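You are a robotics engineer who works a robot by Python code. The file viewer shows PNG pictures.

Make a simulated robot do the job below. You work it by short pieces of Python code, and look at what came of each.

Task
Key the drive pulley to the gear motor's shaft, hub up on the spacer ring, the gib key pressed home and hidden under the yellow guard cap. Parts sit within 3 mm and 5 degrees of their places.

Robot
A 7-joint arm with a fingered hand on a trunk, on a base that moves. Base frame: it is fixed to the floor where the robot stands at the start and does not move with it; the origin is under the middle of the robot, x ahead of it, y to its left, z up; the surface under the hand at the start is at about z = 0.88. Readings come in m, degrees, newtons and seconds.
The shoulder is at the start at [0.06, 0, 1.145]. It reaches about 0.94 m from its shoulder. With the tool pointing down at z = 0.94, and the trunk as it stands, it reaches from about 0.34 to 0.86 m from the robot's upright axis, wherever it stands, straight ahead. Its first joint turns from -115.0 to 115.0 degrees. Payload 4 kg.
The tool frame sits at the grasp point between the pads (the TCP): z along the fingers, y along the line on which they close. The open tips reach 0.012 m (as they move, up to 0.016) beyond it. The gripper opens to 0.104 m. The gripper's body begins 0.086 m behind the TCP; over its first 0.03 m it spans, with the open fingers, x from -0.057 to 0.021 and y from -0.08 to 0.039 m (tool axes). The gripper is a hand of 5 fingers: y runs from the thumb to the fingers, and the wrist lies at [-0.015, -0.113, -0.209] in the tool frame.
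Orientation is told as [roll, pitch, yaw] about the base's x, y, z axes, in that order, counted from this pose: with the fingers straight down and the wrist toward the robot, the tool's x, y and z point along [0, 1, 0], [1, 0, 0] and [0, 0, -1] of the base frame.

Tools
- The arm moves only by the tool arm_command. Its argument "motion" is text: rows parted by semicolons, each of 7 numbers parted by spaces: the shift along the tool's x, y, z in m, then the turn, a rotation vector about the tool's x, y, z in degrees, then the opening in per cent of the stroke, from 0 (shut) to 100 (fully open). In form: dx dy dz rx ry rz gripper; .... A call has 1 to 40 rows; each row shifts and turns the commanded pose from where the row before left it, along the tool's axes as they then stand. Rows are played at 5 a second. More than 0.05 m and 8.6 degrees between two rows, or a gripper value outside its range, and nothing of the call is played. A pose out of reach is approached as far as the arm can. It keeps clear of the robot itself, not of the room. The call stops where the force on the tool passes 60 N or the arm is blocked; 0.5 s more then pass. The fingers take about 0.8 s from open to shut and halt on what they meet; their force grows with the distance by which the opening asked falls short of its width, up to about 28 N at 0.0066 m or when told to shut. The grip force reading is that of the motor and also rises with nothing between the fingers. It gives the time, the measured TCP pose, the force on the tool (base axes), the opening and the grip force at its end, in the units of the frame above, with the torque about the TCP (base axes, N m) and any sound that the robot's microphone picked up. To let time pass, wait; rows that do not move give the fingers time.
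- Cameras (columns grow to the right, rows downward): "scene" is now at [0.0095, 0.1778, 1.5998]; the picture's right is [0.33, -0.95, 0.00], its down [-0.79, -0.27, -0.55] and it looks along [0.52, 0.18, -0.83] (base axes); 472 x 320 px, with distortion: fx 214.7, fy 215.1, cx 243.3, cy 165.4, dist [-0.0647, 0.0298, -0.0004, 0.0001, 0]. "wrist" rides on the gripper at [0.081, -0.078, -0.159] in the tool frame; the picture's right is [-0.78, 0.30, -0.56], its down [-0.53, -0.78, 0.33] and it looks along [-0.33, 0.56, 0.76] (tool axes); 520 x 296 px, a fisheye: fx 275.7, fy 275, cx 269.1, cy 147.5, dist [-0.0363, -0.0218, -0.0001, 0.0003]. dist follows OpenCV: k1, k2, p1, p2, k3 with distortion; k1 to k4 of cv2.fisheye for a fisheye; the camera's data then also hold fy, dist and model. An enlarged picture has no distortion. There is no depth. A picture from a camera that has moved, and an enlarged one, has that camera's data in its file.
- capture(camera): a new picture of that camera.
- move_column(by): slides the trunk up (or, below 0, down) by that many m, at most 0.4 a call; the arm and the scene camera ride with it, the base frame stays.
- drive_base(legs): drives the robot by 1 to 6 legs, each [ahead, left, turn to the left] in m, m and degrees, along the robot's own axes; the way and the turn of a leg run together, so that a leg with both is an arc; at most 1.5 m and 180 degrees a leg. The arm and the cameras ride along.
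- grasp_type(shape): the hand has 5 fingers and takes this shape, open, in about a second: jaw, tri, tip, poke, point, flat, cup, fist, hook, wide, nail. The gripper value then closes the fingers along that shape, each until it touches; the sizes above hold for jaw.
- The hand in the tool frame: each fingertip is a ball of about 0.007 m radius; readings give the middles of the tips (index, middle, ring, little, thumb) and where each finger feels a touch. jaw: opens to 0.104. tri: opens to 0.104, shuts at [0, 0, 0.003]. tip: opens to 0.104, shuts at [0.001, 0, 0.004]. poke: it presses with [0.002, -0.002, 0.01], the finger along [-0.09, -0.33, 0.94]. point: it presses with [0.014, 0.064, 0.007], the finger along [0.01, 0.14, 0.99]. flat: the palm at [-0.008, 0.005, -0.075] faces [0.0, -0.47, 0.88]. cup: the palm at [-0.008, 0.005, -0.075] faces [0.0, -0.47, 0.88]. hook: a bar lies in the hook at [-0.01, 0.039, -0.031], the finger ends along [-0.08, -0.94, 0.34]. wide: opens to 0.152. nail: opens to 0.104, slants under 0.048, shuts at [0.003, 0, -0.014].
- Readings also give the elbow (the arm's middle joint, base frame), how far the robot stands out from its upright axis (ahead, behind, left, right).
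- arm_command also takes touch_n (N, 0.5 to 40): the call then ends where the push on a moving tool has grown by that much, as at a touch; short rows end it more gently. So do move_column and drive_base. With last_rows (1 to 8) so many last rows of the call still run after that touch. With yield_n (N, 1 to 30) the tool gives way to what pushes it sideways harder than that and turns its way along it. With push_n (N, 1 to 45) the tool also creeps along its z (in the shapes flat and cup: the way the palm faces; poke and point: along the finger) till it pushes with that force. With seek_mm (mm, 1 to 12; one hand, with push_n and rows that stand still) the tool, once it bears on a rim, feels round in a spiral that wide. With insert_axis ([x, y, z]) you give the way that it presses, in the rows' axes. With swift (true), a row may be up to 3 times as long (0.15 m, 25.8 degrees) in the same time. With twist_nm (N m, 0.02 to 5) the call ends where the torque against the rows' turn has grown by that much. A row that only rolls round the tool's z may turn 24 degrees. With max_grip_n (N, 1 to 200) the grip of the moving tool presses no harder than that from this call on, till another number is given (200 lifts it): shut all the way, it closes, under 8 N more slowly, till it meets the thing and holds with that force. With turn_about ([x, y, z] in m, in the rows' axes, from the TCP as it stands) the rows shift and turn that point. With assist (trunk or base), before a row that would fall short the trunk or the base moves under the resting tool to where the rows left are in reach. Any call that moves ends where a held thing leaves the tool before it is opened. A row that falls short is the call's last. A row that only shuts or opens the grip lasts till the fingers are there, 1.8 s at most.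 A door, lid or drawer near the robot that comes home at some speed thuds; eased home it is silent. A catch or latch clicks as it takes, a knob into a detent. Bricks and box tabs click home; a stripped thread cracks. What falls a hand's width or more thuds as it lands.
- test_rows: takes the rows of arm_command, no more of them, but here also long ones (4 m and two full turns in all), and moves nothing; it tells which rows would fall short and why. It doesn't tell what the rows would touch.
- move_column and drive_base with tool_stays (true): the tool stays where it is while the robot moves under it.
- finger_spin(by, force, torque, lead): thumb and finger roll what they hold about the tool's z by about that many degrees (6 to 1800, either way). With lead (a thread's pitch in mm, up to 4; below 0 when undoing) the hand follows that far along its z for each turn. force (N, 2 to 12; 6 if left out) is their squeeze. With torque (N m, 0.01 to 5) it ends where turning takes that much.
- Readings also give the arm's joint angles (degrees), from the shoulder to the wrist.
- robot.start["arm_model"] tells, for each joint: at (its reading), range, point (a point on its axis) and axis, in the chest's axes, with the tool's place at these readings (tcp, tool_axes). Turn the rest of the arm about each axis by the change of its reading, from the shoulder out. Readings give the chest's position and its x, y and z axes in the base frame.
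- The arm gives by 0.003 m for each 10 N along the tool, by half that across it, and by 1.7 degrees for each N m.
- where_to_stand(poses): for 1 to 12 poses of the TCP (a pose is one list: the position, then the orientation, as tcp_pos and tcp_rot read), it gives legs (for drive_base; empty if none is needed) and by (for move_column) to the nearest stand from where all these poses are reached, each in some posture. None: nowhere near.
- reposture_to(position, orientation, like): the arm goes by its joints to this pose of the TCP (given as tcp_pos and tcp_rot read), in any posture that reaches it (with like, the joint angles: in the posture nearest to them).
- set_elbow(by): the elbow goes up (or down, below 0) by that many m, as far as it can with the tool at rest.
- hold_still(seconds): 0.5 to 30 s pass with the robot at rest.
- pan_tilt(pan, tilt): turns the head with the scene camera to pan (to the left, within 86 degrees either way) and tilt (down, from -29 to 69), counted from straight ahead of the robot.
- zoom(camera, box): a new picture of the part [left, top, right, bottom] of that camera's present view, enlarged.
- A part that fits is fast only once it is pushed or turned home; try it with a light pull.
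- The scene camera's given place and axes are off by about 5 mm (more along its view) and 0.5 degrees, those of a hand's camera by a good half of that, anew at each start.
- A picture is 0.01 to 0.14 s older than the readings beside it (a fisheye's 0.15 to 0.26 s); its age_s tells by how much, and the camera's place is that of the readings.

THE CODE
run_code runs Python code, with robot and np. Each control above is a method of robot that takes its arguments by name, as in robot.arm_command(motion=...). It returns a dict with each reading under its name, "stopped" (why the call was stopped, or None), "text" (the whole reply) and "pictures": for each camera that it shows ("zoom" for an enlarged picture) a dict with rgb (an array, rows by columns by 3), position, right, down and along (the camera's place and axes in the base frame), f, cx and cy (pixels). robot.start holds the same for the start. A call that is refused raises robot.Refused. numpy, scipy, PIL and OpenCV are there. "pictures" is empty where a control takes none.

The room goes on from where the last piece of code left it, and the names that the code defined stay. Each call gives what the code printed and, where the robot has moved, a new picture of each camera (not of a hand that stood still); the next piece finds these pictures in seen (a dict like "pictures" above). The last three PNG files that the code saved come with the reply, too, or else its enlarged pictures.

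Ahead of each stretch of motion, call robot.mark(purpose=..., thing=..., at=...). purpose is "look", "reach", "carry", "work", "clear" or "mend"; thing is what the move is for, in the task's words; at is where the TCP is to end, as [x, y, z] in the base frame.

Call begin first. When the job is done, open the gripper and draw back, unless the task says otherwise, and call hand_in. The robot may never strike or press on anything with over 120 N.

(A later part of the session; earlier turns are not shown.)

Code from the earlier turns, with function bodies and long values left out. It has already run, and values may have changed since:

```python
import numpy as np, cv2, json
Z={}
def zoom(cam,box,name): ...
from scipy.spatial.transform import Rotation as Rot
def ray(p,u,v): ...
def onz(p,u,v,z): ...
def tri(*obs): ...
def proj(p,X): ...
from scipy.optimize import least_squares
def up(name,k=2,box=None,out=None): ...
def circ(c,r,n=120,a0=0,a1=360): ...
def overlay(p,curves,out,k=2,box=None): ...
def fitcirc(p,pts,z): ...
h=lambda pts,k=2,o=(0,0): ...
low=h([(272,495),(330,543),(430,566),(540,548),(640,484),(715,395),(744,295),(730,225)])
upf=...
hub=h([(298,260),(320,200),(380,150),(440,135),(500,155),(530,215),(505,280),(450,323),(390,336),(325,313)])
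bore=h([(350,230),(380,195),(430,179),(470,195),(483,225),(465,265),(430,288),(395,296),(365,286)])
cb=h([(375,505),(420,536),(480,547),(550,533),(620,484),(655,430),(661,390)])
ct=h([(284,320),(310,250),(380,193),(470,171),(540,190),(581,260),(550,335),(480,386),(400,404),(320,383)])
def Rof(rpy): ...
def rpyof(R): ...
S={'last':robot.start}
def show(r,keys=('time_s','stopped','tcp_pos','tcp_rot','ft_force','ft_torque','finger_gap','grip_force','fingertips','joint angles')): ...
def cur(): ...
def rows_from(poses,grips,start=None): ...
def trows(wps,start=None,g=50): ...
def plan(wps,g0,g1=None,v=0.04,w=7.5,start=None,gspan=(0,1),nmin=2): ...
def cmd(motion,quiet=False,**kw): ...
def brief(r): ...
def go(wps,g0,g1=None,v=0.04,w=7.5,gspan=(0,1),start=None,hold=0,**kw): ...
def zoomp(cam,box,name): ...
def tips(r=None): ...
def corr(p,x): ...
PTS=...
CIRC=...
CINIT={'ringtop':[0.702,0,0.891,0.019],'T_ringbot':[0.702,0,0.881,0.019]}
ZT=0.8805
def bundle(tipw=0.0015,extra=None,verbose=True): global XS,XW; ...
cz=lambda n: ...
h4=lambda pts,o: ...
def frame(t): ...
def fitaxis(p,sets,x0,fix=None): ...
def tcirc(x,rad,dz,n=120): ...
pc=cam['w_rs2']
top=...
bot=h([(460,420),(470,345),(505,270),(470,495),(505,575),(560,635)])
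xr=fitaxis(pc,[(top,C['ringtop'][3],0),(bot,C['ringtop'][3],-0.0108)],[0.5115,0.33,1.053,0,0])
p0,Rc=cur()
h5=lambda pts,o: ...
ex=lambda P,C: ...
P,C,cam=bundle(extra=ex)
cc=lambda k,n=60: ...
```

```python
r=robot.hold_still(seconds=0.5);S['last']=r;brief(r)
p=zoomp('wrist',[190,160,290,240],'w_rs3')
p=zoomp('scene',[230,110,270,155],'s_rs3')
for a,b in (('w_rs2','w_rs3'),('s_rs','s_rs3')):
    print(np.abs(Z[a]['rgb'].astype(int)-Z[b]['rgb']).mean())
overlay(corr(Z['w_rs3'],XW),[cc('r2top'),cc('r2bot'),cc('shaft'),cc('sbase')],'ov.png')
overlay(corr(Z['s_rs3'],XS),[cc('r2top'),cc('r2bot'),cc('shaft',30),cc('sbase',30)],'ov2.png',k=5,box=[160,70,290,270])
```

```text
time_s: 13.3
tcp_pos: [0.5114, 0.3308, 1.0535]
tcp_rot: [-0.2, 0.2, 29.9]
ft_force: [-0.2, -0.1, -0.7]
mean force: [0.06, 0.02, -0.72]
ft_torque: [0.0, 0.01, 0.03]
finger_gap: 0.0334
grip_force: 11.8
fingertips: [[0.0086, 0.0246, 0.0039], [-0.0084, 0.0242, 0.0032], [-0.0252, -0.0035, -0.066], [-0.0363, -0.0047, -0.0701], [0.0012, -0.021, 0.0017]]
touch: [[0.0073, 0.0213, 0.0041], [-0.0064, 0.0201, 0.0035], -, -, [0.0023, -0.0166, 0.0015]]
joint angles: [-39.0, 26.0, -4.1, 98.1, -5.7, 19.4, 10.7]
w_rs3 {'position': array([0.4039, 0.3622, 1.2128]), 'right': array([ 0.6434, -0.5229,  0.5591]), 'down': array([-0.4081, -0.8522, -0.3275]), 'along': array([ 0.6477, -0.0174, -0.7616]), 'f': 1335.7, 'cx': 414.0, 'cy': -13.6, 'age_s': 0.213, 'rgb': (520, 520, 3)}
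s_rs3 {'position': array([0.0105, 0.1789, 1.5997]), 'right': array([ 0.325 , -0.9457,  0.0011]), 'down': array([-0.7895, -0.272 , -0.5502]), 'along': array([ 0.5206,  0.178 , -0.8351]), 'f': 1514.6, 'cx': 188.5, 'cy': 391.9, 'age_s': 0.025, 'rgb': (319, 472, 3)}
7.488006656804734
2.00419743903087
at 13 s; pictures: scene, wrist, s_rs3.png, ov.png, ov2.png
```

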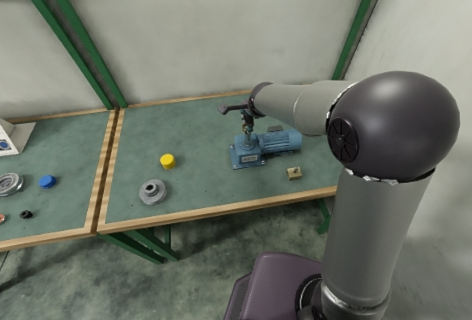

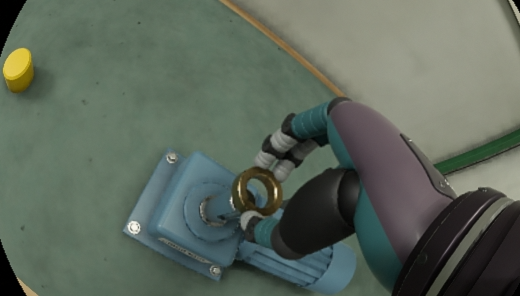

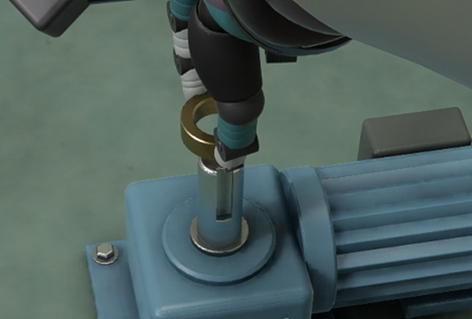

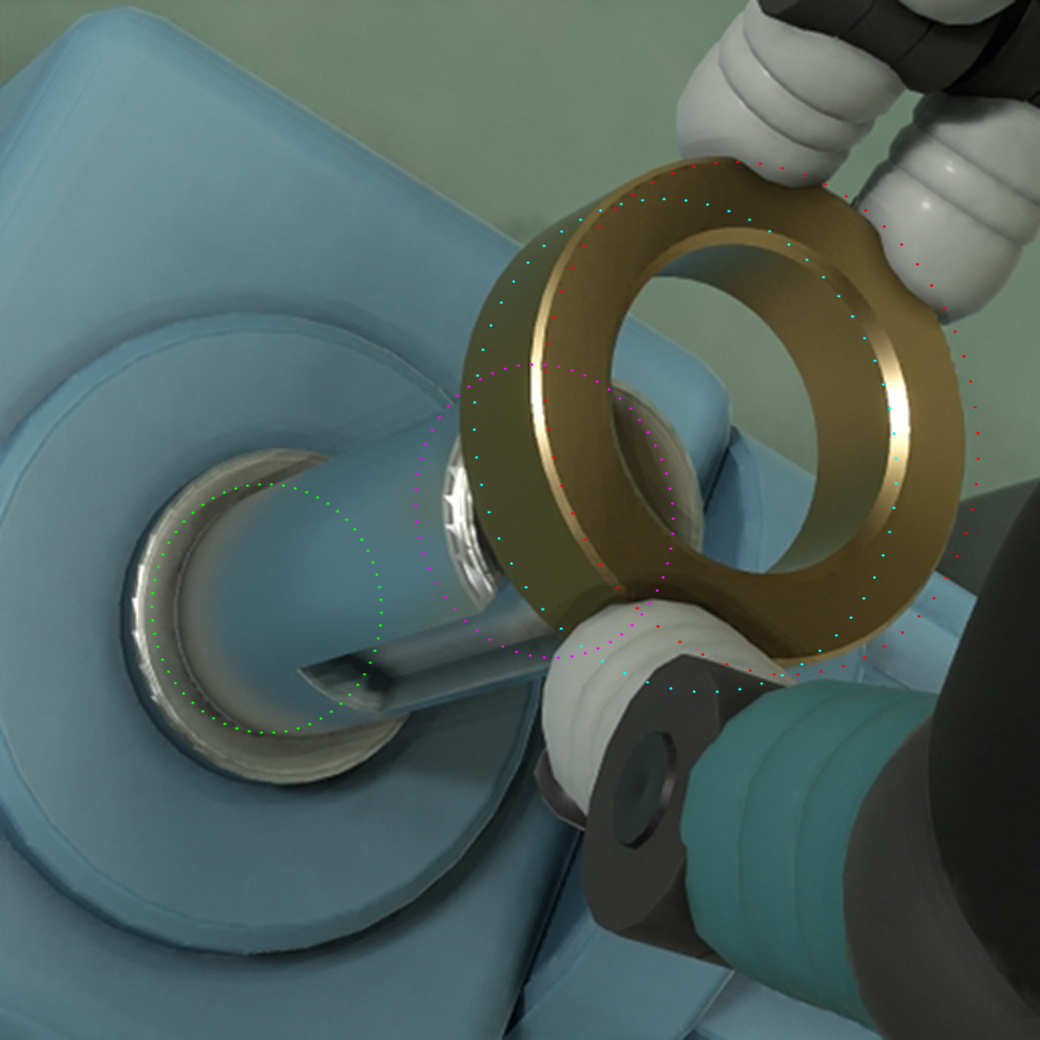

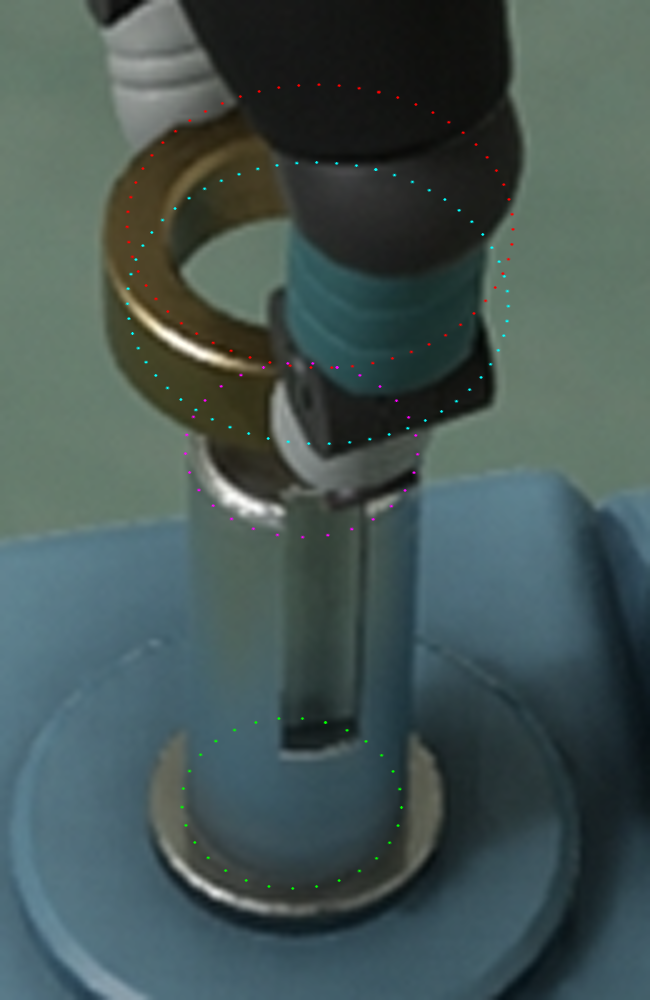

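```python
p=zoomp('wrist',[110,140,240,285],'w_base3')
up('w_base3',2);up('w_rs3',2);up('s_rs3',5,box=[160,70,290,270])
```

```text
w_base3 {'position': array([0.4039, 0.3622, 1.2128]), 'right': array([ 0.6434, -0.5229,  0.5591]), 'down': array([-0.4081, -0.8522, -0.3275]), 'along': array([ 0.6477, -0.0174, -0.7616]), 'f': 753.7, 'cx': 586.1, 'cy': 23.6, 'age_s': 0.213, 'rgb': (520, 520, 3)}
at 13 s; pictures: w_base3_u.png, w_rs3_u.png, s_rs3_u.png
```

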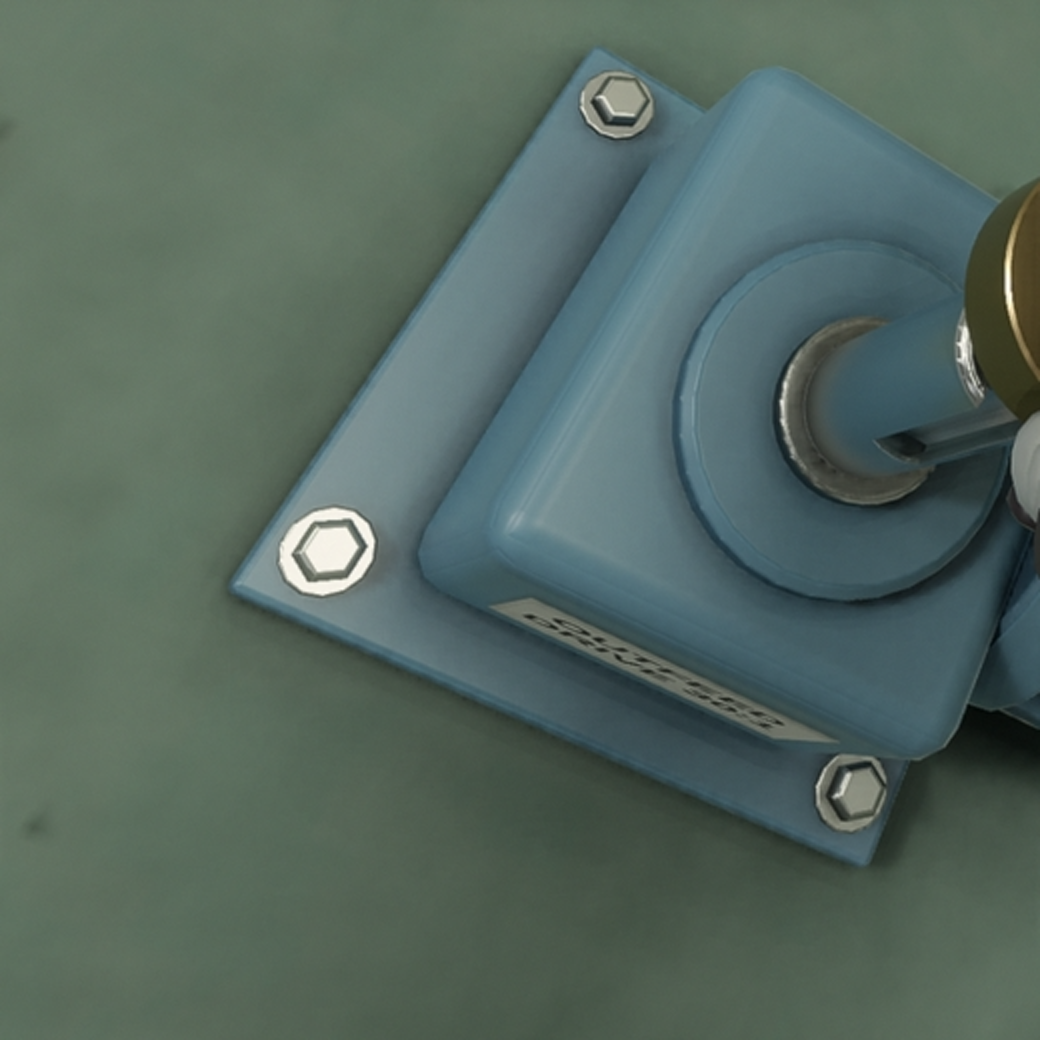

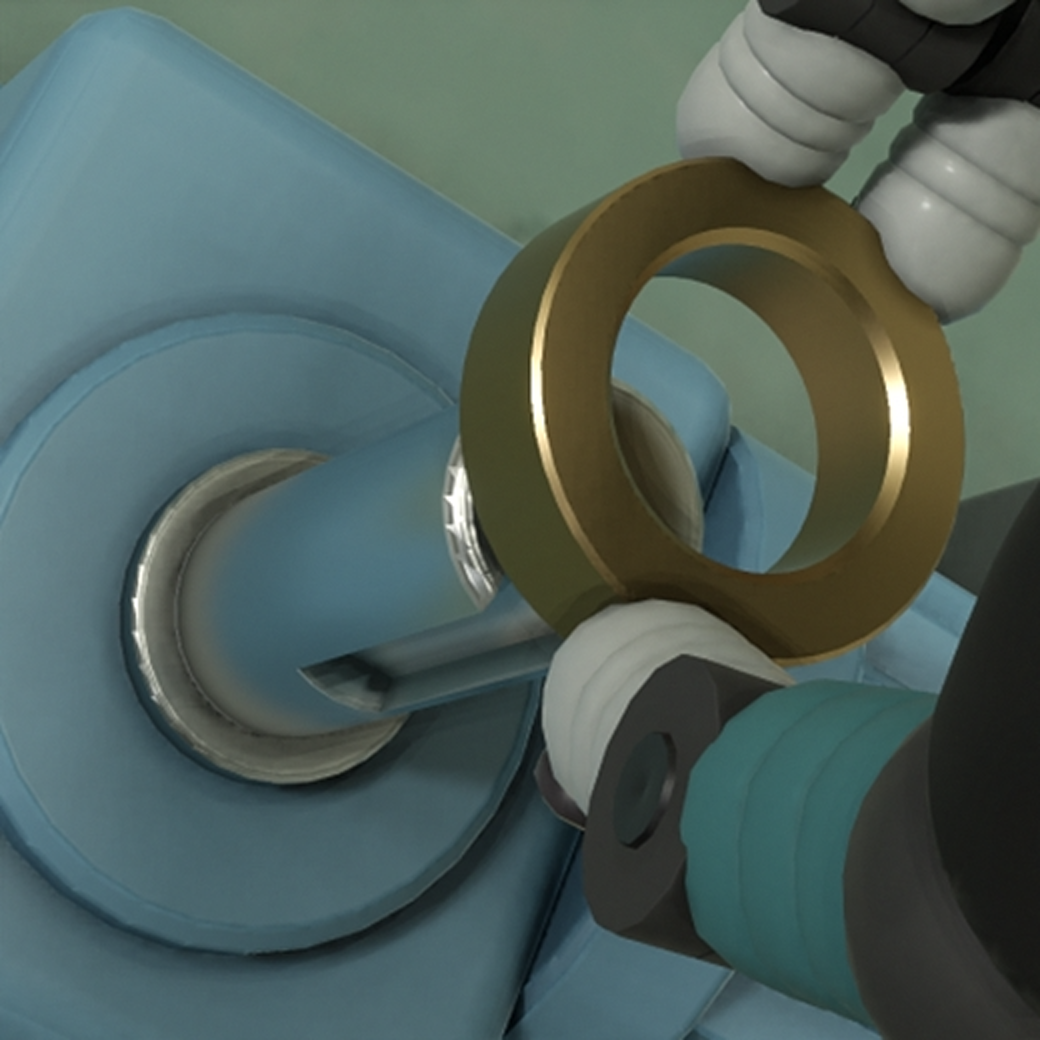

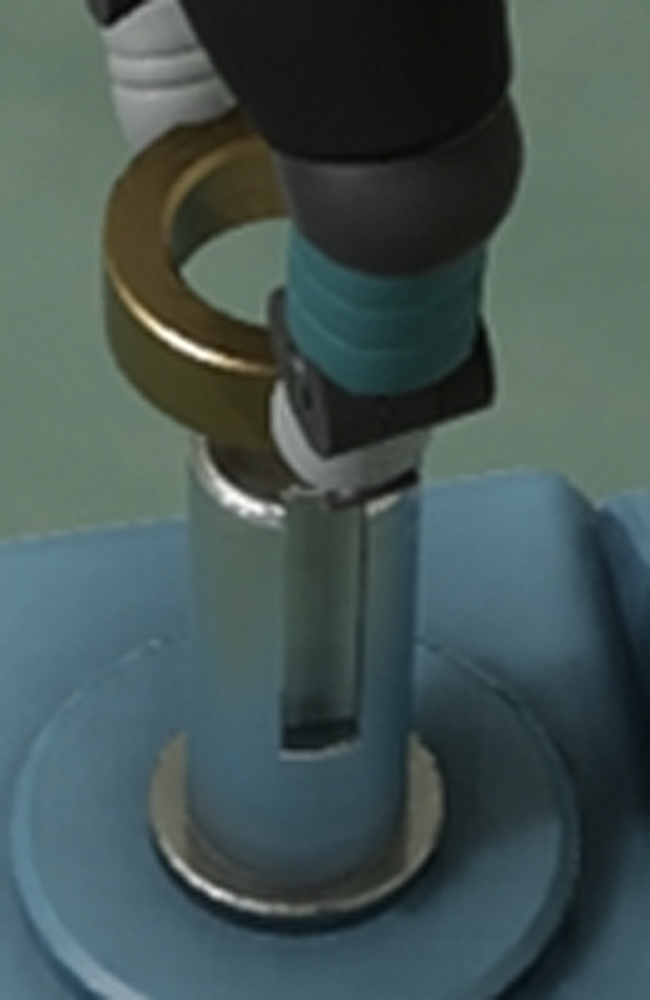

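```python
def drop(ns):
    for D in (PTS,CIRC):
        for k in D: D[k]=[o for o in D[k] if o[0] not in ns]
drop(('w_rs2','w_base','s_rs'))
H=lambda u,v,k=2,o=(0,0):h([(u,v)],k,o)[0]
PTS['bFL']+=[('w_base3',*H(332,548))];PTS['bBL']+=[('w_base3',*H(624,96)),('s_rs3',104.5,248)];PTS['bFR']+=[('w_base3',*H(860,790))]
PTS['kwbL']+=[('w_rs3',*H(298,670)),('s_rs3',*H(280,750,5,(160,70)))]
CIRC['shaft']+=[('w_rs3',h([(458,436),(444,495),(452,560),(480,612),(615,381),(660,412),(692,465),(704,530)])),('s_rs3',h5([(189,450),(205,492),(250,522),(282,529),(372,516),(410,492)],(160,70)))]
CIRC['sbase']+=[('w_rs3',h([(178,610),(195,540),(240,495),(190,672),(240,720),(300,735)]))]
CIRC['r2top']=[('w_rs3',top),('s_rs3',h5([(104,238),(118,183),(158,138),(113,288),(153,338),(208,366),(258,377)],(160,70)))]
CIRC['r2bot']=[('w_rs3',bot),('s_rs3',h5([(106,328),(128,379),(183,426),(255,450)],(160,70)))]
STALE=set()
import inspect
P,C,cam=bundle(extra=ex)
p0,Rc=cur()
print('ring in tool',Rc.T@(C['r2top'][:3]-p0),'ring-shaft',C['r2bot'][:3]-C['shaft'][:3])
overlay(cam['s_rs3'],[cc('r2top'),cc('r2bot'),cc('shaft',30),cc('sbase',30)],'ov2.png',k=5,box=[160,70,290,270])
```

```text
cost 25.676815963223586 283 2.0330181181435885
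wrist [ 0.0013 -0.0006 -0.0021] [-0.3469  0.1055  0.0944] sd [0.0009 0.0009 0.0012] [0.1115 0.1133 0.139 ]
scene [-0.0013  0.0003 -0.0023] [0.1622 0.2491 0.3512]
shaft_top [0.5124 0.3304 1.026 ] [0.0013 0.0008 0.0012]
kwL [0.5031 0.3297 1.0267] [0.0014 0.001  0.0017]
kwR [0.5072 0.3225 1.0263] [0.0014 0.0009 0.0017]
bFL [0.4449 0.3584 0.8898] [0.0012 0.001  0.0022]
bBL [0.5337 0.4076 0.896 ] [0.0015 0.0011 0.0021]
keytop [0.4803 0.1295 0.9363] [0.0011 0.0008 0.0013]
b1 [0.4858 0.16   0.9058] [0.0011 0.0008 0.0014]
b2 [0.4513 0.141  0.9048] [0.0011 0.0008 0.0013]
b3 [0.4743 0.0992 0.9054] [0.0011 0.0008 0.0013]
b4 [0.509  0.1183 0.9055] [0.0011 0.0008 0.0014]
T_b5 [0.4516 0.1408 0.8804] [0.001  0.0008 0.0005]
T_spot [ 0.6564 -0.0082  0.8806] [0.0009 0.0008 0.0005]
bFR [0.4996 0.2581 0.8921] [0.0013 0.0009 0.0019]
kwbL [0.5003 0.3286 0.9895] [0.0012 0.0008 0.0013]
ringtop [ 0.7006 -0.0006  0.8919  0.019 ] [0.0009 0.0008 0.0005 0.0001]
T_ringbot [ 0.7006 -0.0005  0.8809  0.019 ] [0.0009 0.0008 0.0005 0.0001]
shaft [0.5124 0.3304 1.0242 0.012 ] [0.0013 0.0008 0.0012 0.0001]
sbase [0.5124 0.3304 0.9681 0.012 ] [0.0013 0.0008 0.0016 0.0001]
r2top [0.515  0.3328 1.0507 0.019 ] [0.0012 0.0008 0.001  0.0001]
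r2bot [0.515  0.3328 1.0398 0.0191] [0.0012 0.0009 0.001  0.0002]
ring in tool [-0.0001  0.0041  0.0028] ring-shaft [0.0026 0.0024 0.0156]
at 13 s; pictures: ov2.png
```

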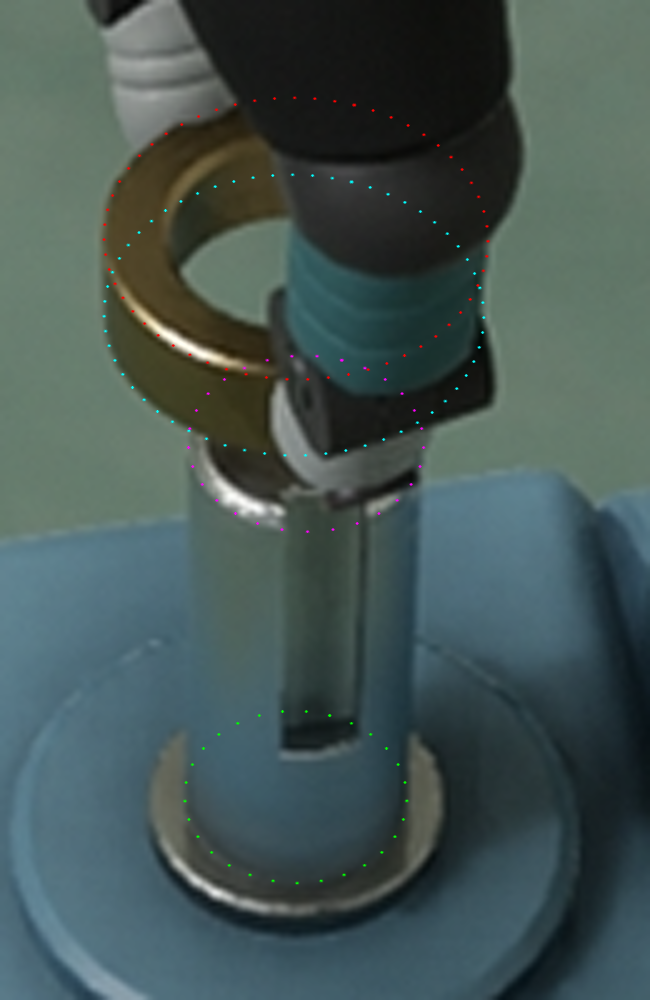

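```python
def rel(steps,g,**kw):
    """steps: shifts in base axes (and an optional turn about the vertical)"""
    p0,Rc=cur();out=[]
    gs=g if hasattr(g,'__len__') else [g]*len(steps)
    for s,gg in zip(steps,gs):
        d=Rc.T@np.array(s[:3],float);w=np.zeros(3)
        if len(s)>3:
            wb=np.array([0,0,s[3]]) if len(s)==4 else np.array(s[3:6],float)
            w=Rc.T@wb;Rc=Rot.from_rotvec(wb,degrees=True).as_matrix()@Rc
        out.append('%.5f %.5f %.5f %.3f %.3f %.3f %.1f'%(*d,*w,gg))
    return cmd('; '.join(out),**kw)
r=rel([(-0.0016,-0.0015,-0.004),(-0.001,-0.0009,-0.004)]+[(0,0,-0.003)]*6,20,touch_n=4)
```

```text
time_s: 15.4
tcp_pos: [0.5079, 0.328, 1.0279]
tcp_rot: [-0.2, 0.1, 29.9]
ft_force: [2.4, 0.3, 0.3]
ft_torque: [0.01, -0.02, -0.01]
finger_gap: 0.0329
grip_force: 11.8
fingertips: [[0.0086, 0.0246, 0.0039], [-0.0084, 0.0242, 0.0032], [-0.0252, -0.0035, -0.066], [-0.0363, -0.0047, -0.0701], [0.0012, -0.021, 0.0017]]
touch: [[0.0076, 0.021, 0.0038], [-0.0072, 0.0199, 0.003], -, -, [0.0019, -0.0149, 0.0027]]
joint angles: [-39.5, 27.9, -4.8, 100.3, -6.1, 15.2, 11.4]
joints allow a turn about the tool's z of: [150.0, -160.0]
at 15 s; pictures: scene, wrist
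```

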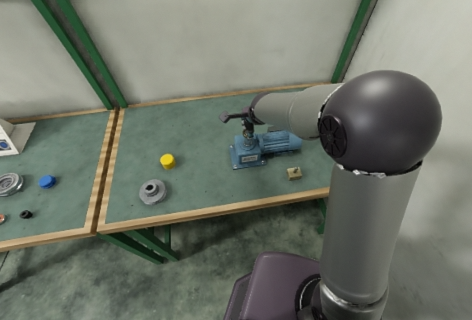

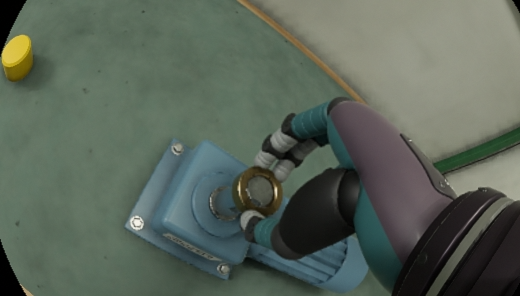

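```python
r=rel([(0.0007,0.0001,-0.005)]+[(0,0,-0.005)]*7+[(0,0,-0.002)]*6,20,touch_n=4)
```

```text
time_s: 18.9
tcp_pos: [0.5098, 0.3273, 0.9808]
tcp_rot: [-0.1, 0.2, 30.0]
ft_force: [0.3, -0.4, 0.6]
ft_torque: [0.07, 0.0, 0.0]
finger_gap: 0.034
grip_force: 11.8
fingertips: [[0.0086, 0.0246, 0.0039], [-0.0105, 0.024, 0.0033], [-0.0252, -0.0035, -0.066], [-0.0363, -0.0047, -0.0701], [0.0012, -0.0223, 0.0018]]
touch: [[0.0073, 0.0211, 0.0036], [-0.0071, 0.0184, 0.0027], -, -, [0.0007, -0.0166, 0.0021]]
joint angles: [-39.9, 33.3, -5.5, 101.6, -6.2, 8.5, 12.2]
joints allow a turn about the tool's z of: [170.0, -190.0]
stopped in row 14: the force on the tool changed by as much as was asked; the commanded pose now lies on the row's line, as far along as the tool got
at 19 s; pictures: scene, wrist
```

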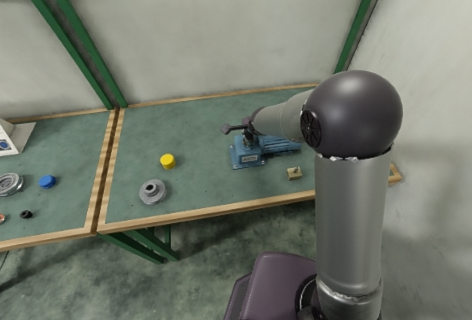

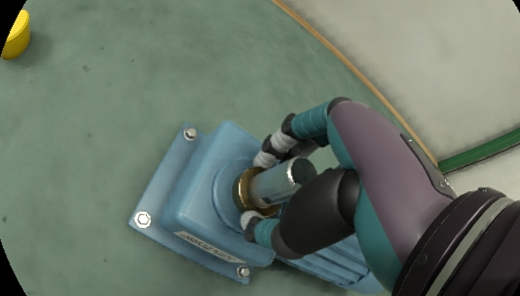

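```python
p=zoomp('wrist',[205,140,325,240],'w_seat')
p=zoomp('scene',[232,125,267,160],'s_seat')
p=cz('s_pulley2')
cl,e=fitcirc(p,low,ZT+0.002);print('low',cl,e)
stepe=h([(322,350),(360,380),(410,391),(480,378),(545,325),(576,255),(570,215)])
stepb=h([(345,385),(380,402),(430,407),(500,387),(560,333),(588,265)])
hubb=h([(330,335),(365,363),(410,373),(470,362),(530,318),(560,250)])
for nm,pts in(('upf',upf),('stepb',stepb),('stepe',stepe),('hubb',hubb),('hub',hub),('bore',bore)):
    best=min(((np.linalg.norm(fitcirc(p,pts,z)[0][:2]-cl[:2]),z) for z in np.arange(0.87,0.95,0.0005)))
    print(nm,best,fitcirc(p,pts,best[1]))
zh=best[1];K=np.array([onz(p,*q,zh) for q in h([(325,249),(335,284),(347,242),(354,278)])]);d=K.mean(0)[:2]-cl[:2];print(K,np.degrees(np.arctan2(d[1],d[0])))
p=cz('s_cap2')
cl2,e=fitcirc(p,cb,ZT);print('capb',cl2,e)
best=min(((np.linalg.norm(fitcirc(p,ct,z)[0][:2]-cl2[:2]),z) for z in np.arange(0.87,0.95,0.0005)));print(best,fitcirc(p,ct,best[1]))
```

```text
w_seat {'position': array([0.4008, 0.3595, 1.1395]), 'right': array([ 0.6452, -0.5221,  0.5578]), 'down': array([-0.4052, -0.8527, -0.3296]), 'along': array([ 0.6477, -0.0134, -0.7618]), 'f': 1120.7, 'cx': 278.3, 'cy': 74.2, 'age_s': 0.2, 'rgb': (520, 520, 3)}
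s_seat {'position': array([0.0105, 0.179 , 1.5996]), 'right': array([ 0.3251, -0.9457,  0.0012]), 'down': array([-0.7895, -0.272 , -0.5502]), 'along': array([ 0.5206,  0.1779, -0.835 ]), 'f': 1955.3, 'cx': 179.0, 'cy': 367.9, 'age_s': 0.045, 'rgb': (319, 472, 3)}
low [0.2385 0.6091 0.0482] 0.0005696412942661627
upf (np.float64(0.00011133712070893335), np.float64(0.8994999999999967)) (array([0.2386, 0.6092, 0.0477]), np.float64(0.0005902723601890064))
stepb (np.float64(0.0003191165690442139), np.float64(0.9044999999999962)) (array([0.2382, 0.6092, 0.0257]), np.float64(0.0002566476850571382))
stepe (np.float64(6.481482637528914e-05), np.float64(0.9089999999999957)) (array([0.2384, 0.6091, 0.0247]), np.float64(0.00038114950372482304))
hubb (np.float64(0.0002750097006975079), np.float64(0.9109999999999955)) (array([0.2388, 0.6091, 0.0223]), np.float64(0.00016686209087423895))
hub (np.float64(0.0003272026244608278), np.float64(0.923999999999994)) (array([0.2388, 0.609 , 0.021 ]), np.float64(0.0003792988288694281))
bore (np.float64(0.00017919702127001846), np.float64(0.923999999999994)) (array([0.2384, 0.609 , 0.0123]), np.float64(0.00024528282281291794))
[[0.2308 0.6233 0.924 ]
 [0.2251 0.6175 0.924 ]
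 [0.2334 0.6203 0.924 ]
 [0.2273 0.6149 0.924 ]] 133.4285610358913
capb [0.372  0.6183 0.0253] 0.0003222774365838135
(np.float64(0.0006677211204897742), np.float64(0.9189999999999946)) (array([0.3715, 0.6188, 0.023 ]), np.float64(0.0006458881342247813))
at 19 s; pictures: w_seat.png, s_seat.png
```

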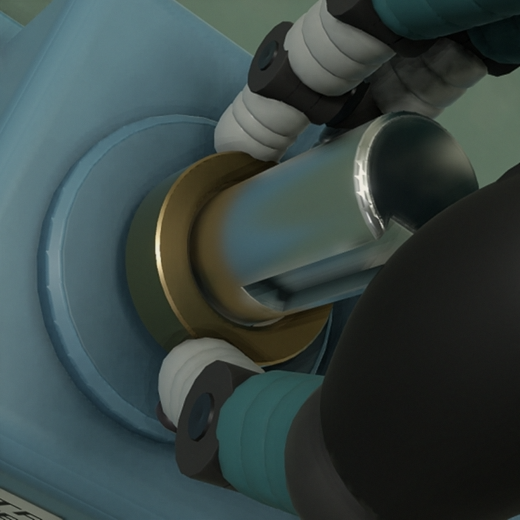

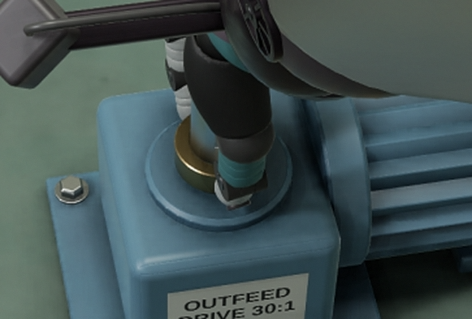

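```python
def settle(q=False):
    r=robot.hold_still(seconds=0.5);S['last']=r
    if not q: brief(r)
    return r
robot.mark(purpose='clear',thing='spacer ring',at=[0.51,0.328,1.05])
r=rel([(0,0,0)]*2,[42,52],quiet=True);print(r['finger_gap'],r['tcp_pos'])
robot.mark(purpose='reach',thing='drive pulley',at=[0.2385,0.609,0.92])
p0,Rc=cur()
r=go([((p0[0],p0[1],1.035),(0,0,30)),((0.47,0.385,1.075),(0,0,27)),((0.27,0.585,1.02),(0,0,15)),((0.2385,0.609,0.962),(0,0,14))],52,66,gspan=(0.2,0.8),quiet=True)
settle()
p=zoomp('wrist',[170,130,310,280],'w_p1')
```

```text
0.0537 [0.5098, 0.3271, 0.9807]
rows 15
time_s: 25.1
tcp_pos: [0.238, 0.6096, 0.963]
tcp_rot: [0.3, -0.1, 13.9]
ft_force: [-0.5, -0.1, -0.3]
mean force: [-0.22, 0.16, -0.18]
ft_torque: [-0.03, 0.0, 0.03]
finger_gap: 0.0702
grip_force: 0.1
fingertips: [[0.0091, 0.0411, 0.0039], [-0.0079, 0.0409, 0.0047], [-0.0245, -0.007, -0.0555], [-0.0371, -0.0079, -0.0623], [-0.0005, -0.0422, 0.0032]]
joint angles: [-98.4, 54.4, -27.3, 71.5, -18.1, 44.9, 82.1]
w_p1 {'position': array([0.1428, 0.6681, 1.1222]), 'right': array([ 0.4741, -0.6852,  0.5529]), 'down': array([-0.6253, -0.7041, -0.3365]), 'along': array([ 0.6199, -0.1862, -0.7623]), 'f': 827.0, 'cx': 365.0, 'cy': 55.3, 'age_s': 0.197, 'rgb': (520, 520, 3)}
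at 25 s; pictures: scene, wrist, w_p1.png
```

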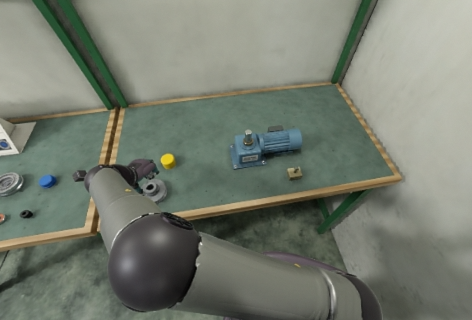

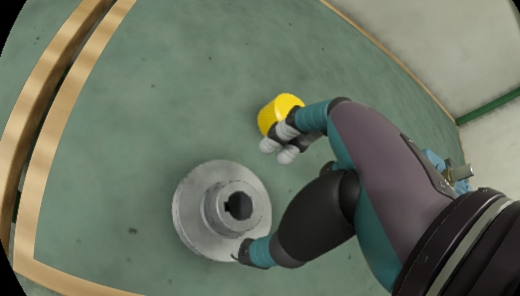

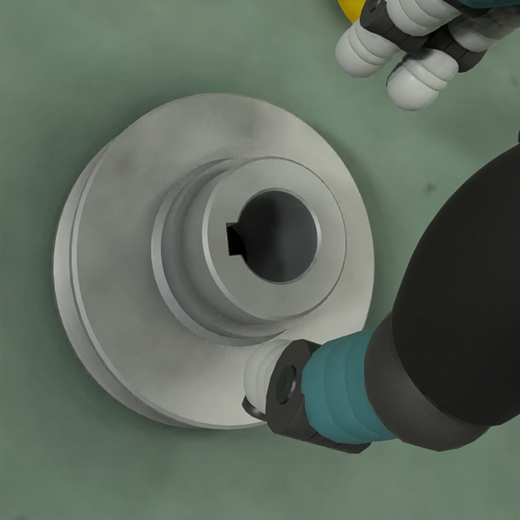

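```python
p=zoomp('wrist',[200,175,270,240],'w_p2')
zoomp('scene',[232,123,267,155],'s_ringon')
up('w_p2',2);up('w_p1',2);up('s_ringon',3,box=[130,40,310,280])
```

```text
w_p2 {'position': array([0.1428, 0.6681, 1.1222]), 'right': array([ 0.4741, -0.6852,  0.5529]), 'down': array([-0.6253, -0.7041, -0.3365]), 'along': array([ 0.6199, -0.1862, -0.7623]), 'f': 1911.2, 'cx': 513.1, 'cy': -180.7, 'age_s': 0.197, 'rgb': (520, 520, 3)}
s_ringon {'position': array([0.0087, 0.1808, 1.5995]), 'right': array([ 0.325 , -0.9457,  0.0026]), 'down': array([-0.7889, -0.2726, -0.5508]), 'along': array([ 0.5216,  0.177 , -0.8347]), 'f': 2132.6, 'cx': 173.8, 'cy': 421.7, 'age_s': 0.043, 'rgb': (319, 472, 3)}
at 25 s; pictures: w_p2_u.png, w_p1_u.png, s_ringon_u.png
```

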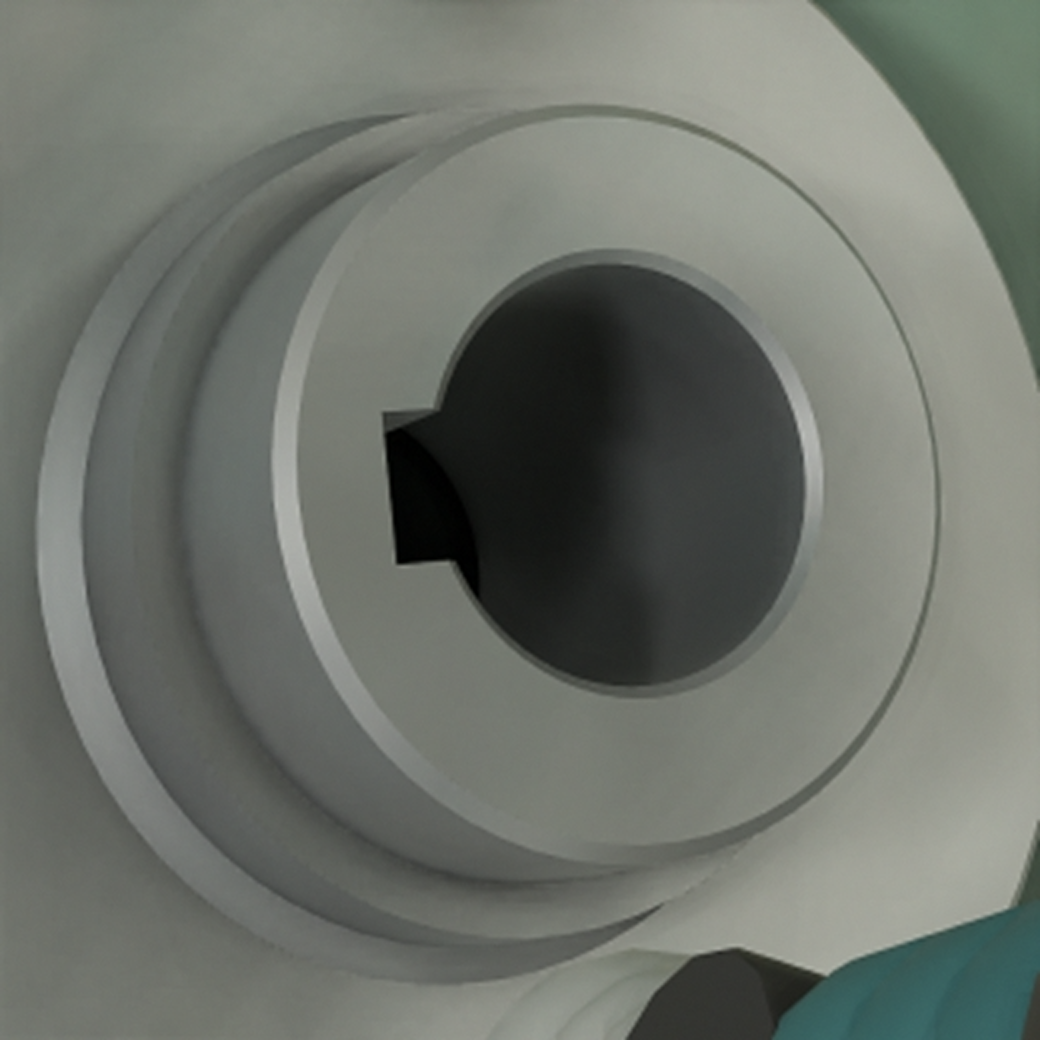

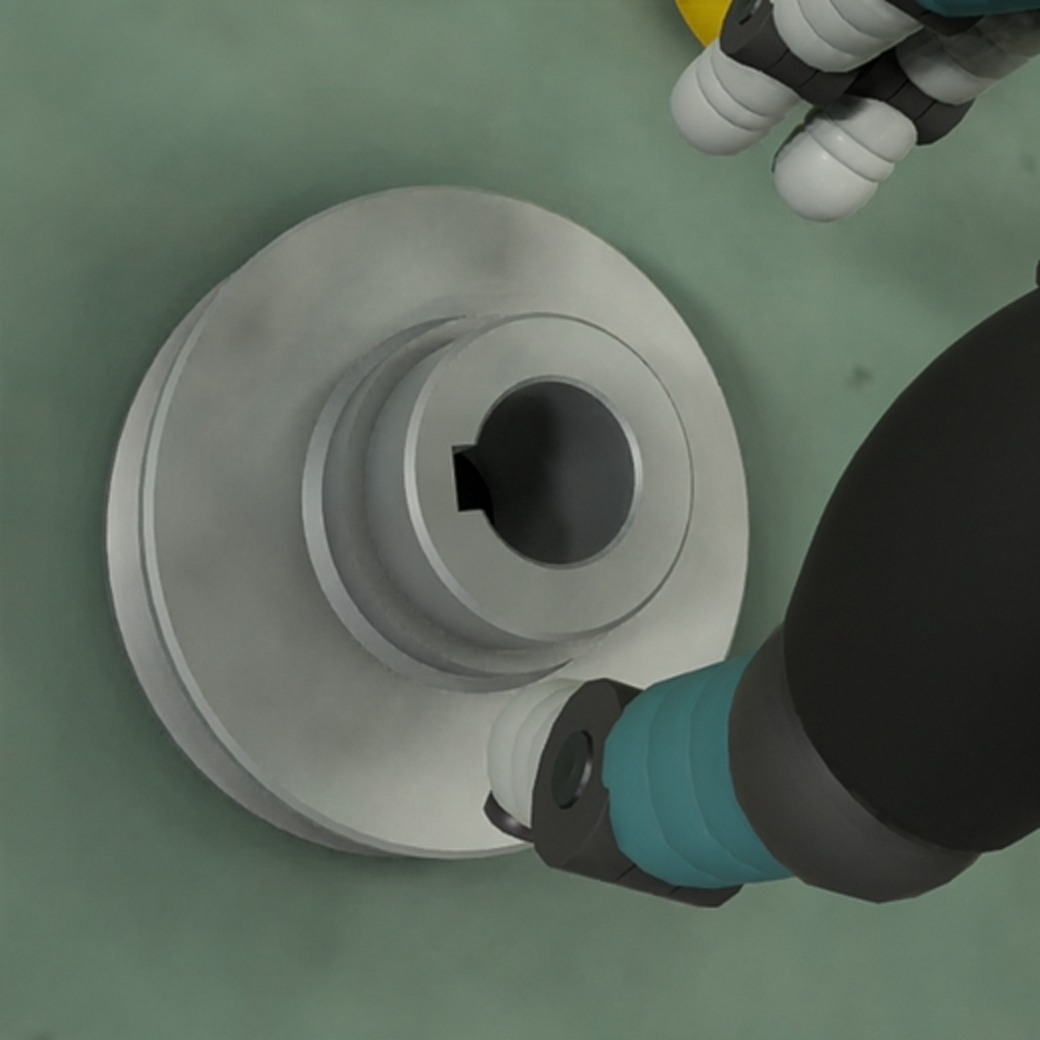

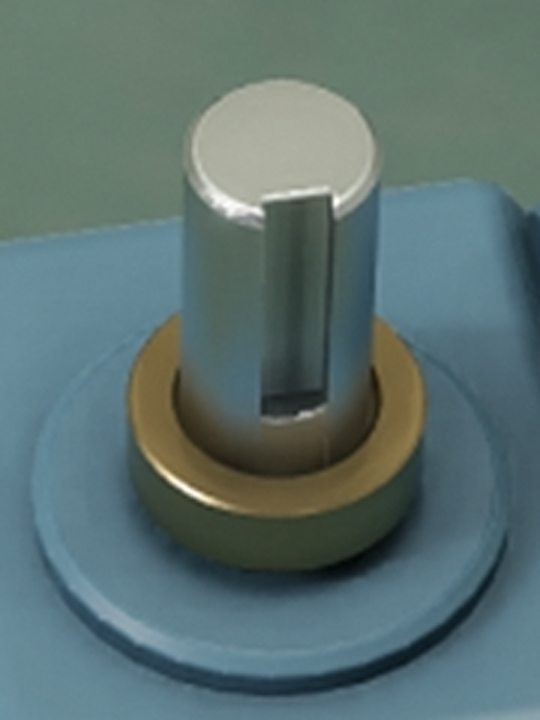

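```python
hubface=h([(297,470),(318,320),(385,205),(480,133),(600,116),(720,145),(830,230),(905,365),(934,510),(905,650),(820,772),(720,830),(620,845),(500,818),(400,738),(325,605)])
borein=h([(444,400),(490,315),(550,272),(610,263),(690,285),(765,350),(805,480),(785,585),(720,660),(630,686),(550,665),(490,615)])
CIRC['hubface']=[('w_p2',hubface),('s_pulley2',hub)];CINIT['hubface']=[0.2385,0.609,0.924,0.021]
CIRC['plow']=[('w_p1',h([(107,530),(125,410),(180,320),(125,645),(190,755),(280,830),(345,853)])),('s_pulley2',low)];CINIT['plow']=[0.2385,0.609,0.8825,0.048]
PTS['pk1']=[('w_p2',*H(383,412)),('s_pulley2',*H(325,249))];PTS['pk2']=[('w_p2',*H(397,565)),('s_pulley2',*H(335,284))]
ex1=ex
ex2=lambda P,C:np.r_[ex1(P,C),(C['hubface'][:2]-C['plow'][:2])/0.0002,(P['pk1'][2]-C['hubface'][2])/0.0001,(P['pk2'][2]-C['hubface'][2])/0.0001,(C['plow'][2]-ZT-0.001)/0.001]
P,C,cam=bundle(extra=ex2)
pc=cam['w_p2'];zh=C['hubface'][2]
print('bore',fitcirc(pc,borein,zh-0.0008))
K=np.array([onz(pc,*q,zh) for q in h([(383,412),(397,565),(437,408),(450,560)])]);d=K[:2].mean(0)[:2]-C['hubface'][:2]
print(K,np.degrees(np.arctan2(d[1],d[0])),np.linalg.norm(d),np.linalg.norm(K[0]-K[1]))
hb=h([(272,470),(295,320),(360,200),(300,610),(380,750),(490,838),(600,865)])
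print('hub outer',fitcirc(pc,hb,zh-0.001))
for nm,pts in (('hubbase',h([(188,500),(215,350),(300,225),(215,660),(300,795),(420,868),(520,884)])),('stepbase',h([(82,530),(110,370),(200,225),(330,140),(110,690),(200,840),(330,925),(460,948)])),('fillet',h([(37,530),(65,360),(170,205),(70,720),(170,875),(300,960),(440,984)]))):
    best=min(((np.linalg.norm(fitcirc(pc,pts,z)[0][:2]-C['hubface'][:2]),z) for z in np.arange(0.89,0.93,0.0005)));print(nm,best,fitcirc(pc,pts,best[1]))
```

```text
cost 33.55335618843276 343 1.992729530924793
wrist [ 0.0008 -0.0003 -0.0012] [-0.3334  0.159   0.0618] sd [0.0009 0.0009 0.001 ] [0.1093 0.1086 0.1156]
scene [-0.0018  0.0001 -0.0002] [0.1387 0.3184 0.2859]
shaft_top [0.5125 0.3301 1.0252] [0.0012 0.0008 0.0011]
kwL [0.5032 0.3294 1.0259] [0.0013 0.0009 0.0015]
kwR [0.5073 0.3222 1.0255] [0.0014 0.0009 0.0016]
bFL [0.4452 0.3579 0.8891] [0.0012 0.0009 0.002 ]
bBL [0.5338 0.4071 0.8953] [0.0015 0.001  0.0018]
keytop [0.4804 0.1294 0.9361] [0.0011 0.0008 0.0013]
b1 [0.4859 0.1598 0.9056] [0.0011 0.0008 0.0013]
b2 [0.4515 0.1408 0.9047] [0.001  0.0008 0.0013]
b3 [0.4744 0.0992 0.9054] [0.0011 0.0008 0.0013]
b4 [0.5091 0.1182 0.9054] [0.0011 0.0008 0.0013]
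T_b5 [0.4518 0.1406 0.8804] [0.001  0.0008 0.0005]
T_spot [ 0.6564 -0.0081  0.8806] [0.0009 0.0008 0.0005]
bFR [0.4998 0.2578 0.8916] [0.0012 0.0008 0.0018]
kwbL [0.5005 0.3282 0.9887] [0.0012 0.0008 0.0011]
pk1 [0.231  0.621  0.9247] [0.0011 0.0009 0.0012]
pk2 [0.225  0.6151 0.9247] [0.0011 0.0009 0.0012]
ringtop [ 0.7005 -0.0005  0.8918  0.019 ] [0.0009 0.0008 0.0005 0.0001]
T_ringbot [ 0.7006 -0.0004  0.8809  0.019 ] [0.0009 0.0008 0.0005 0.0001]
shaft [0.5125 0.3301 1.0234 0.012 ] [0.0012 0.0008 0.001  0.0001]
sbase [0.5125 0.3301 0.9675 0.012 ] [0.0012 0.0008 0.0014 0.0001]
r2top [0.5148 0.3326 1.0503 0.019 ] [0.0011 0.0008 0.0009 0.0001]
r2bot [0.5148 0.3326 1.0394 0.019 ] [0.0011 0.0008 0.0009 0.0002]
hubface [0.2388 0.6072 0.9247 0.021 ] [0.0011 0.0009 0.0012 0.0001]
plow [0.2388 0.6073 0.8822 0.0479] [0.0011 0.0009 0.0009 0.0004]
bore (array([0.2389, 0.6071, 0.0122]), np.float64(0.00011168422106382081))
[[0.231  0.621  0.9247]
 [0.225  0.615  0.9247]
 [0.2334 0.6186 0.9247]
 [0.2273 0.6127 0.9247]] 134.98516232977832 0.015222223779016228 0.008491854740848114
hub outer (array([0.2394, 0.6068, 0.0225]), np.float64(0.00018004058466768516))
hubbase (np.float64(0.000193763709389086), np.float64(0.9114999999999976)) (array([0.2387, 0.607 , 0.0221]), np.float64(0.0002559627453782333))
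stepbase (np.float64(3.723680839728116e-05), np.float64(0.9039999999999985)) (array([0.2388, 0.6073, 0.0254]), np.float64(0.0002951403826704571))
fillet (np.float64(4.4273237527214126e-05), np.float64(0.9009999999999988)) (array([0.2388, 0.6072, 0.0271]), np.float64(0.00023538330562505524))
at 25 s; pictures: none, as the robot has not moved
```

```python
PU=np.array([0.2388,0.6072,0.9247])
t=PU-Rof((0,0,14))@np.array([0.0,0.001,0]);t[2]=0.9215
r=go([((t[0],t[1],0.945),(0,0,14)),(t,(0,0,14))],66,58,v=0.02,quiet=True)
print(r['tcp_pos'],r['tcp_rot'],r['ft_force'],r['stopped'])
e=t-np.array(r['tcp_pos']);print(e)
r=rel([e,(0,0,0),(0,0,0),(0,0,0)],[50,42,30,20],max_grip_n=200)
p=zoomp('wrist',[190,120,330,260],'w_p3')
```

```text
rows 4
[0.2371, 0.6069, 0.9207] [-0.2, 0.0, 13.9] [-0.2, -0.4, -1.5] None
[0.0007 0.0001 0.0008]
time_s: 28.1
tcp_pos: [0.2376, 0.608, 0.9216]
tcp_rot: [-0.1, -0.4, 14.0]
ft_force: [-2.1, 1.7, 0.1]
mean force: [-2.37, -0.19, -0.14]
ft_torque: [0.09, -0.16, 0.07]
finger_gap: 0.0335
grip_force: 28.5
fingertips: [[0.0084, 0.0266, 0.004], [-0.0102, 0.0261, 0.004], [-0.0248, -0.0063, -0.063], [-0.0361, -0.0062, -0.068], [0.0004, -0.0264, 0.0028]]
touch: [[0.0075, 0.0219, 0.0038], [-0.006, 0.0242, 0.0113], -, -, [-0.0005, -0.0214, 0.0026]]
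joint angles: [-98.7, 58.6, -27.6, 71.8, -18.3, 41.6, 84.6]
joints allow a turn about the tool's z of: [70.0, -170.0]
w_p3 {'position': array([0.1406, 0.6671, 1.0801]), 'right': array([ 0.4715, -0.6799,  0.5616]), 'down': array([-0.6218, -0.708 , -0.3351]), 'along': array([ 0.6254, -0.1912, -0.7565]), 'f': 930.8, 'cx': 295.5, 'cy': 97.3, 'age_s': 0.209, 'rgb': (520, 520, 3)}
at 28 s; pictures: scene, wrist, w_p3.png
```

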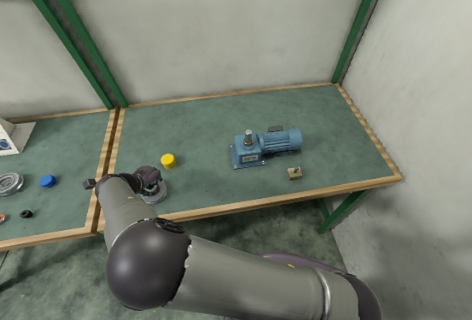

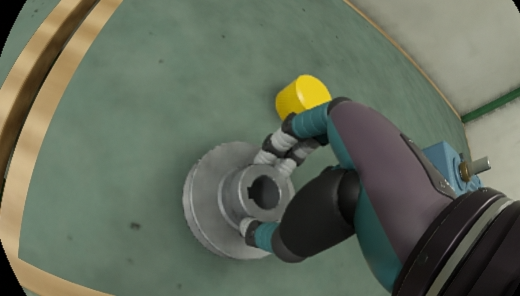

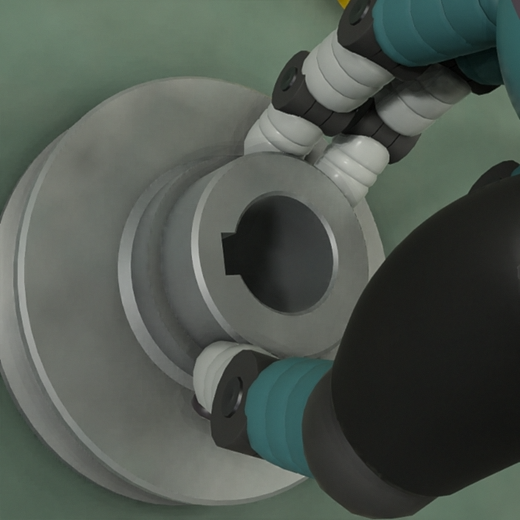

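```python
robot.mark(purpose='carry',thing='drive pulley',at=[0.5115,0.329,1.021])
r=rel([(0,0,0.004),(0,0,0.008),(0,0,0.012),(0,0,0.012)],20)
p=zoomp('wrist',[190,120,330,260],'w_p4')
```

```text
time_s: 29.4
tcp_pos: [0.2393, 0.6056, 0.9568]
tcp_rot: [-0.3, -0.1, 13.9]
ft_force: [-0.6, -0.2, -10.5]
ft_torque: [0.0, 0.03, -0.03]
finger_gap: 0.033
grip_force: 28.0
fingertips: [[0.0084, 0.0266, 0.004], [-0.0099, 0.0261, 0.0044], [-0.0249, -0.0037, -0.066], [-0.0367, -0.005, -0.0716], [0.0005, -0.0246, 0.0027]]
touch: [[0.0073, 0.0214, 0.0049], [-0.0061, 0.0248, 0.0109], -, -, [-0.0001, -0.021, 0.0035]]
joint angles: [-98.4, 54.7, -27.4, 72.0, -18.2, 44.7, 82.1]
joints allow a turn about the tool's z of: [70.0, -170.0]
w_p4 {'position': array([0.1443, 0.6667, 1.1162]), 'right': array([ 0.4728, -0.6803,  0.56  ]), 'down': array([-0.6255, -0.7067, -0.3306]), 'along': array([ 0.6206, -0.194 , -0.7597]), 'f': 930.8, 'cx': 295.5, 'cy': 97.3, 'age_s': 0.203, 'rgb': (520, 520, 3)}
at 29 s; pictures: scene, wrist, w_p4.png
```

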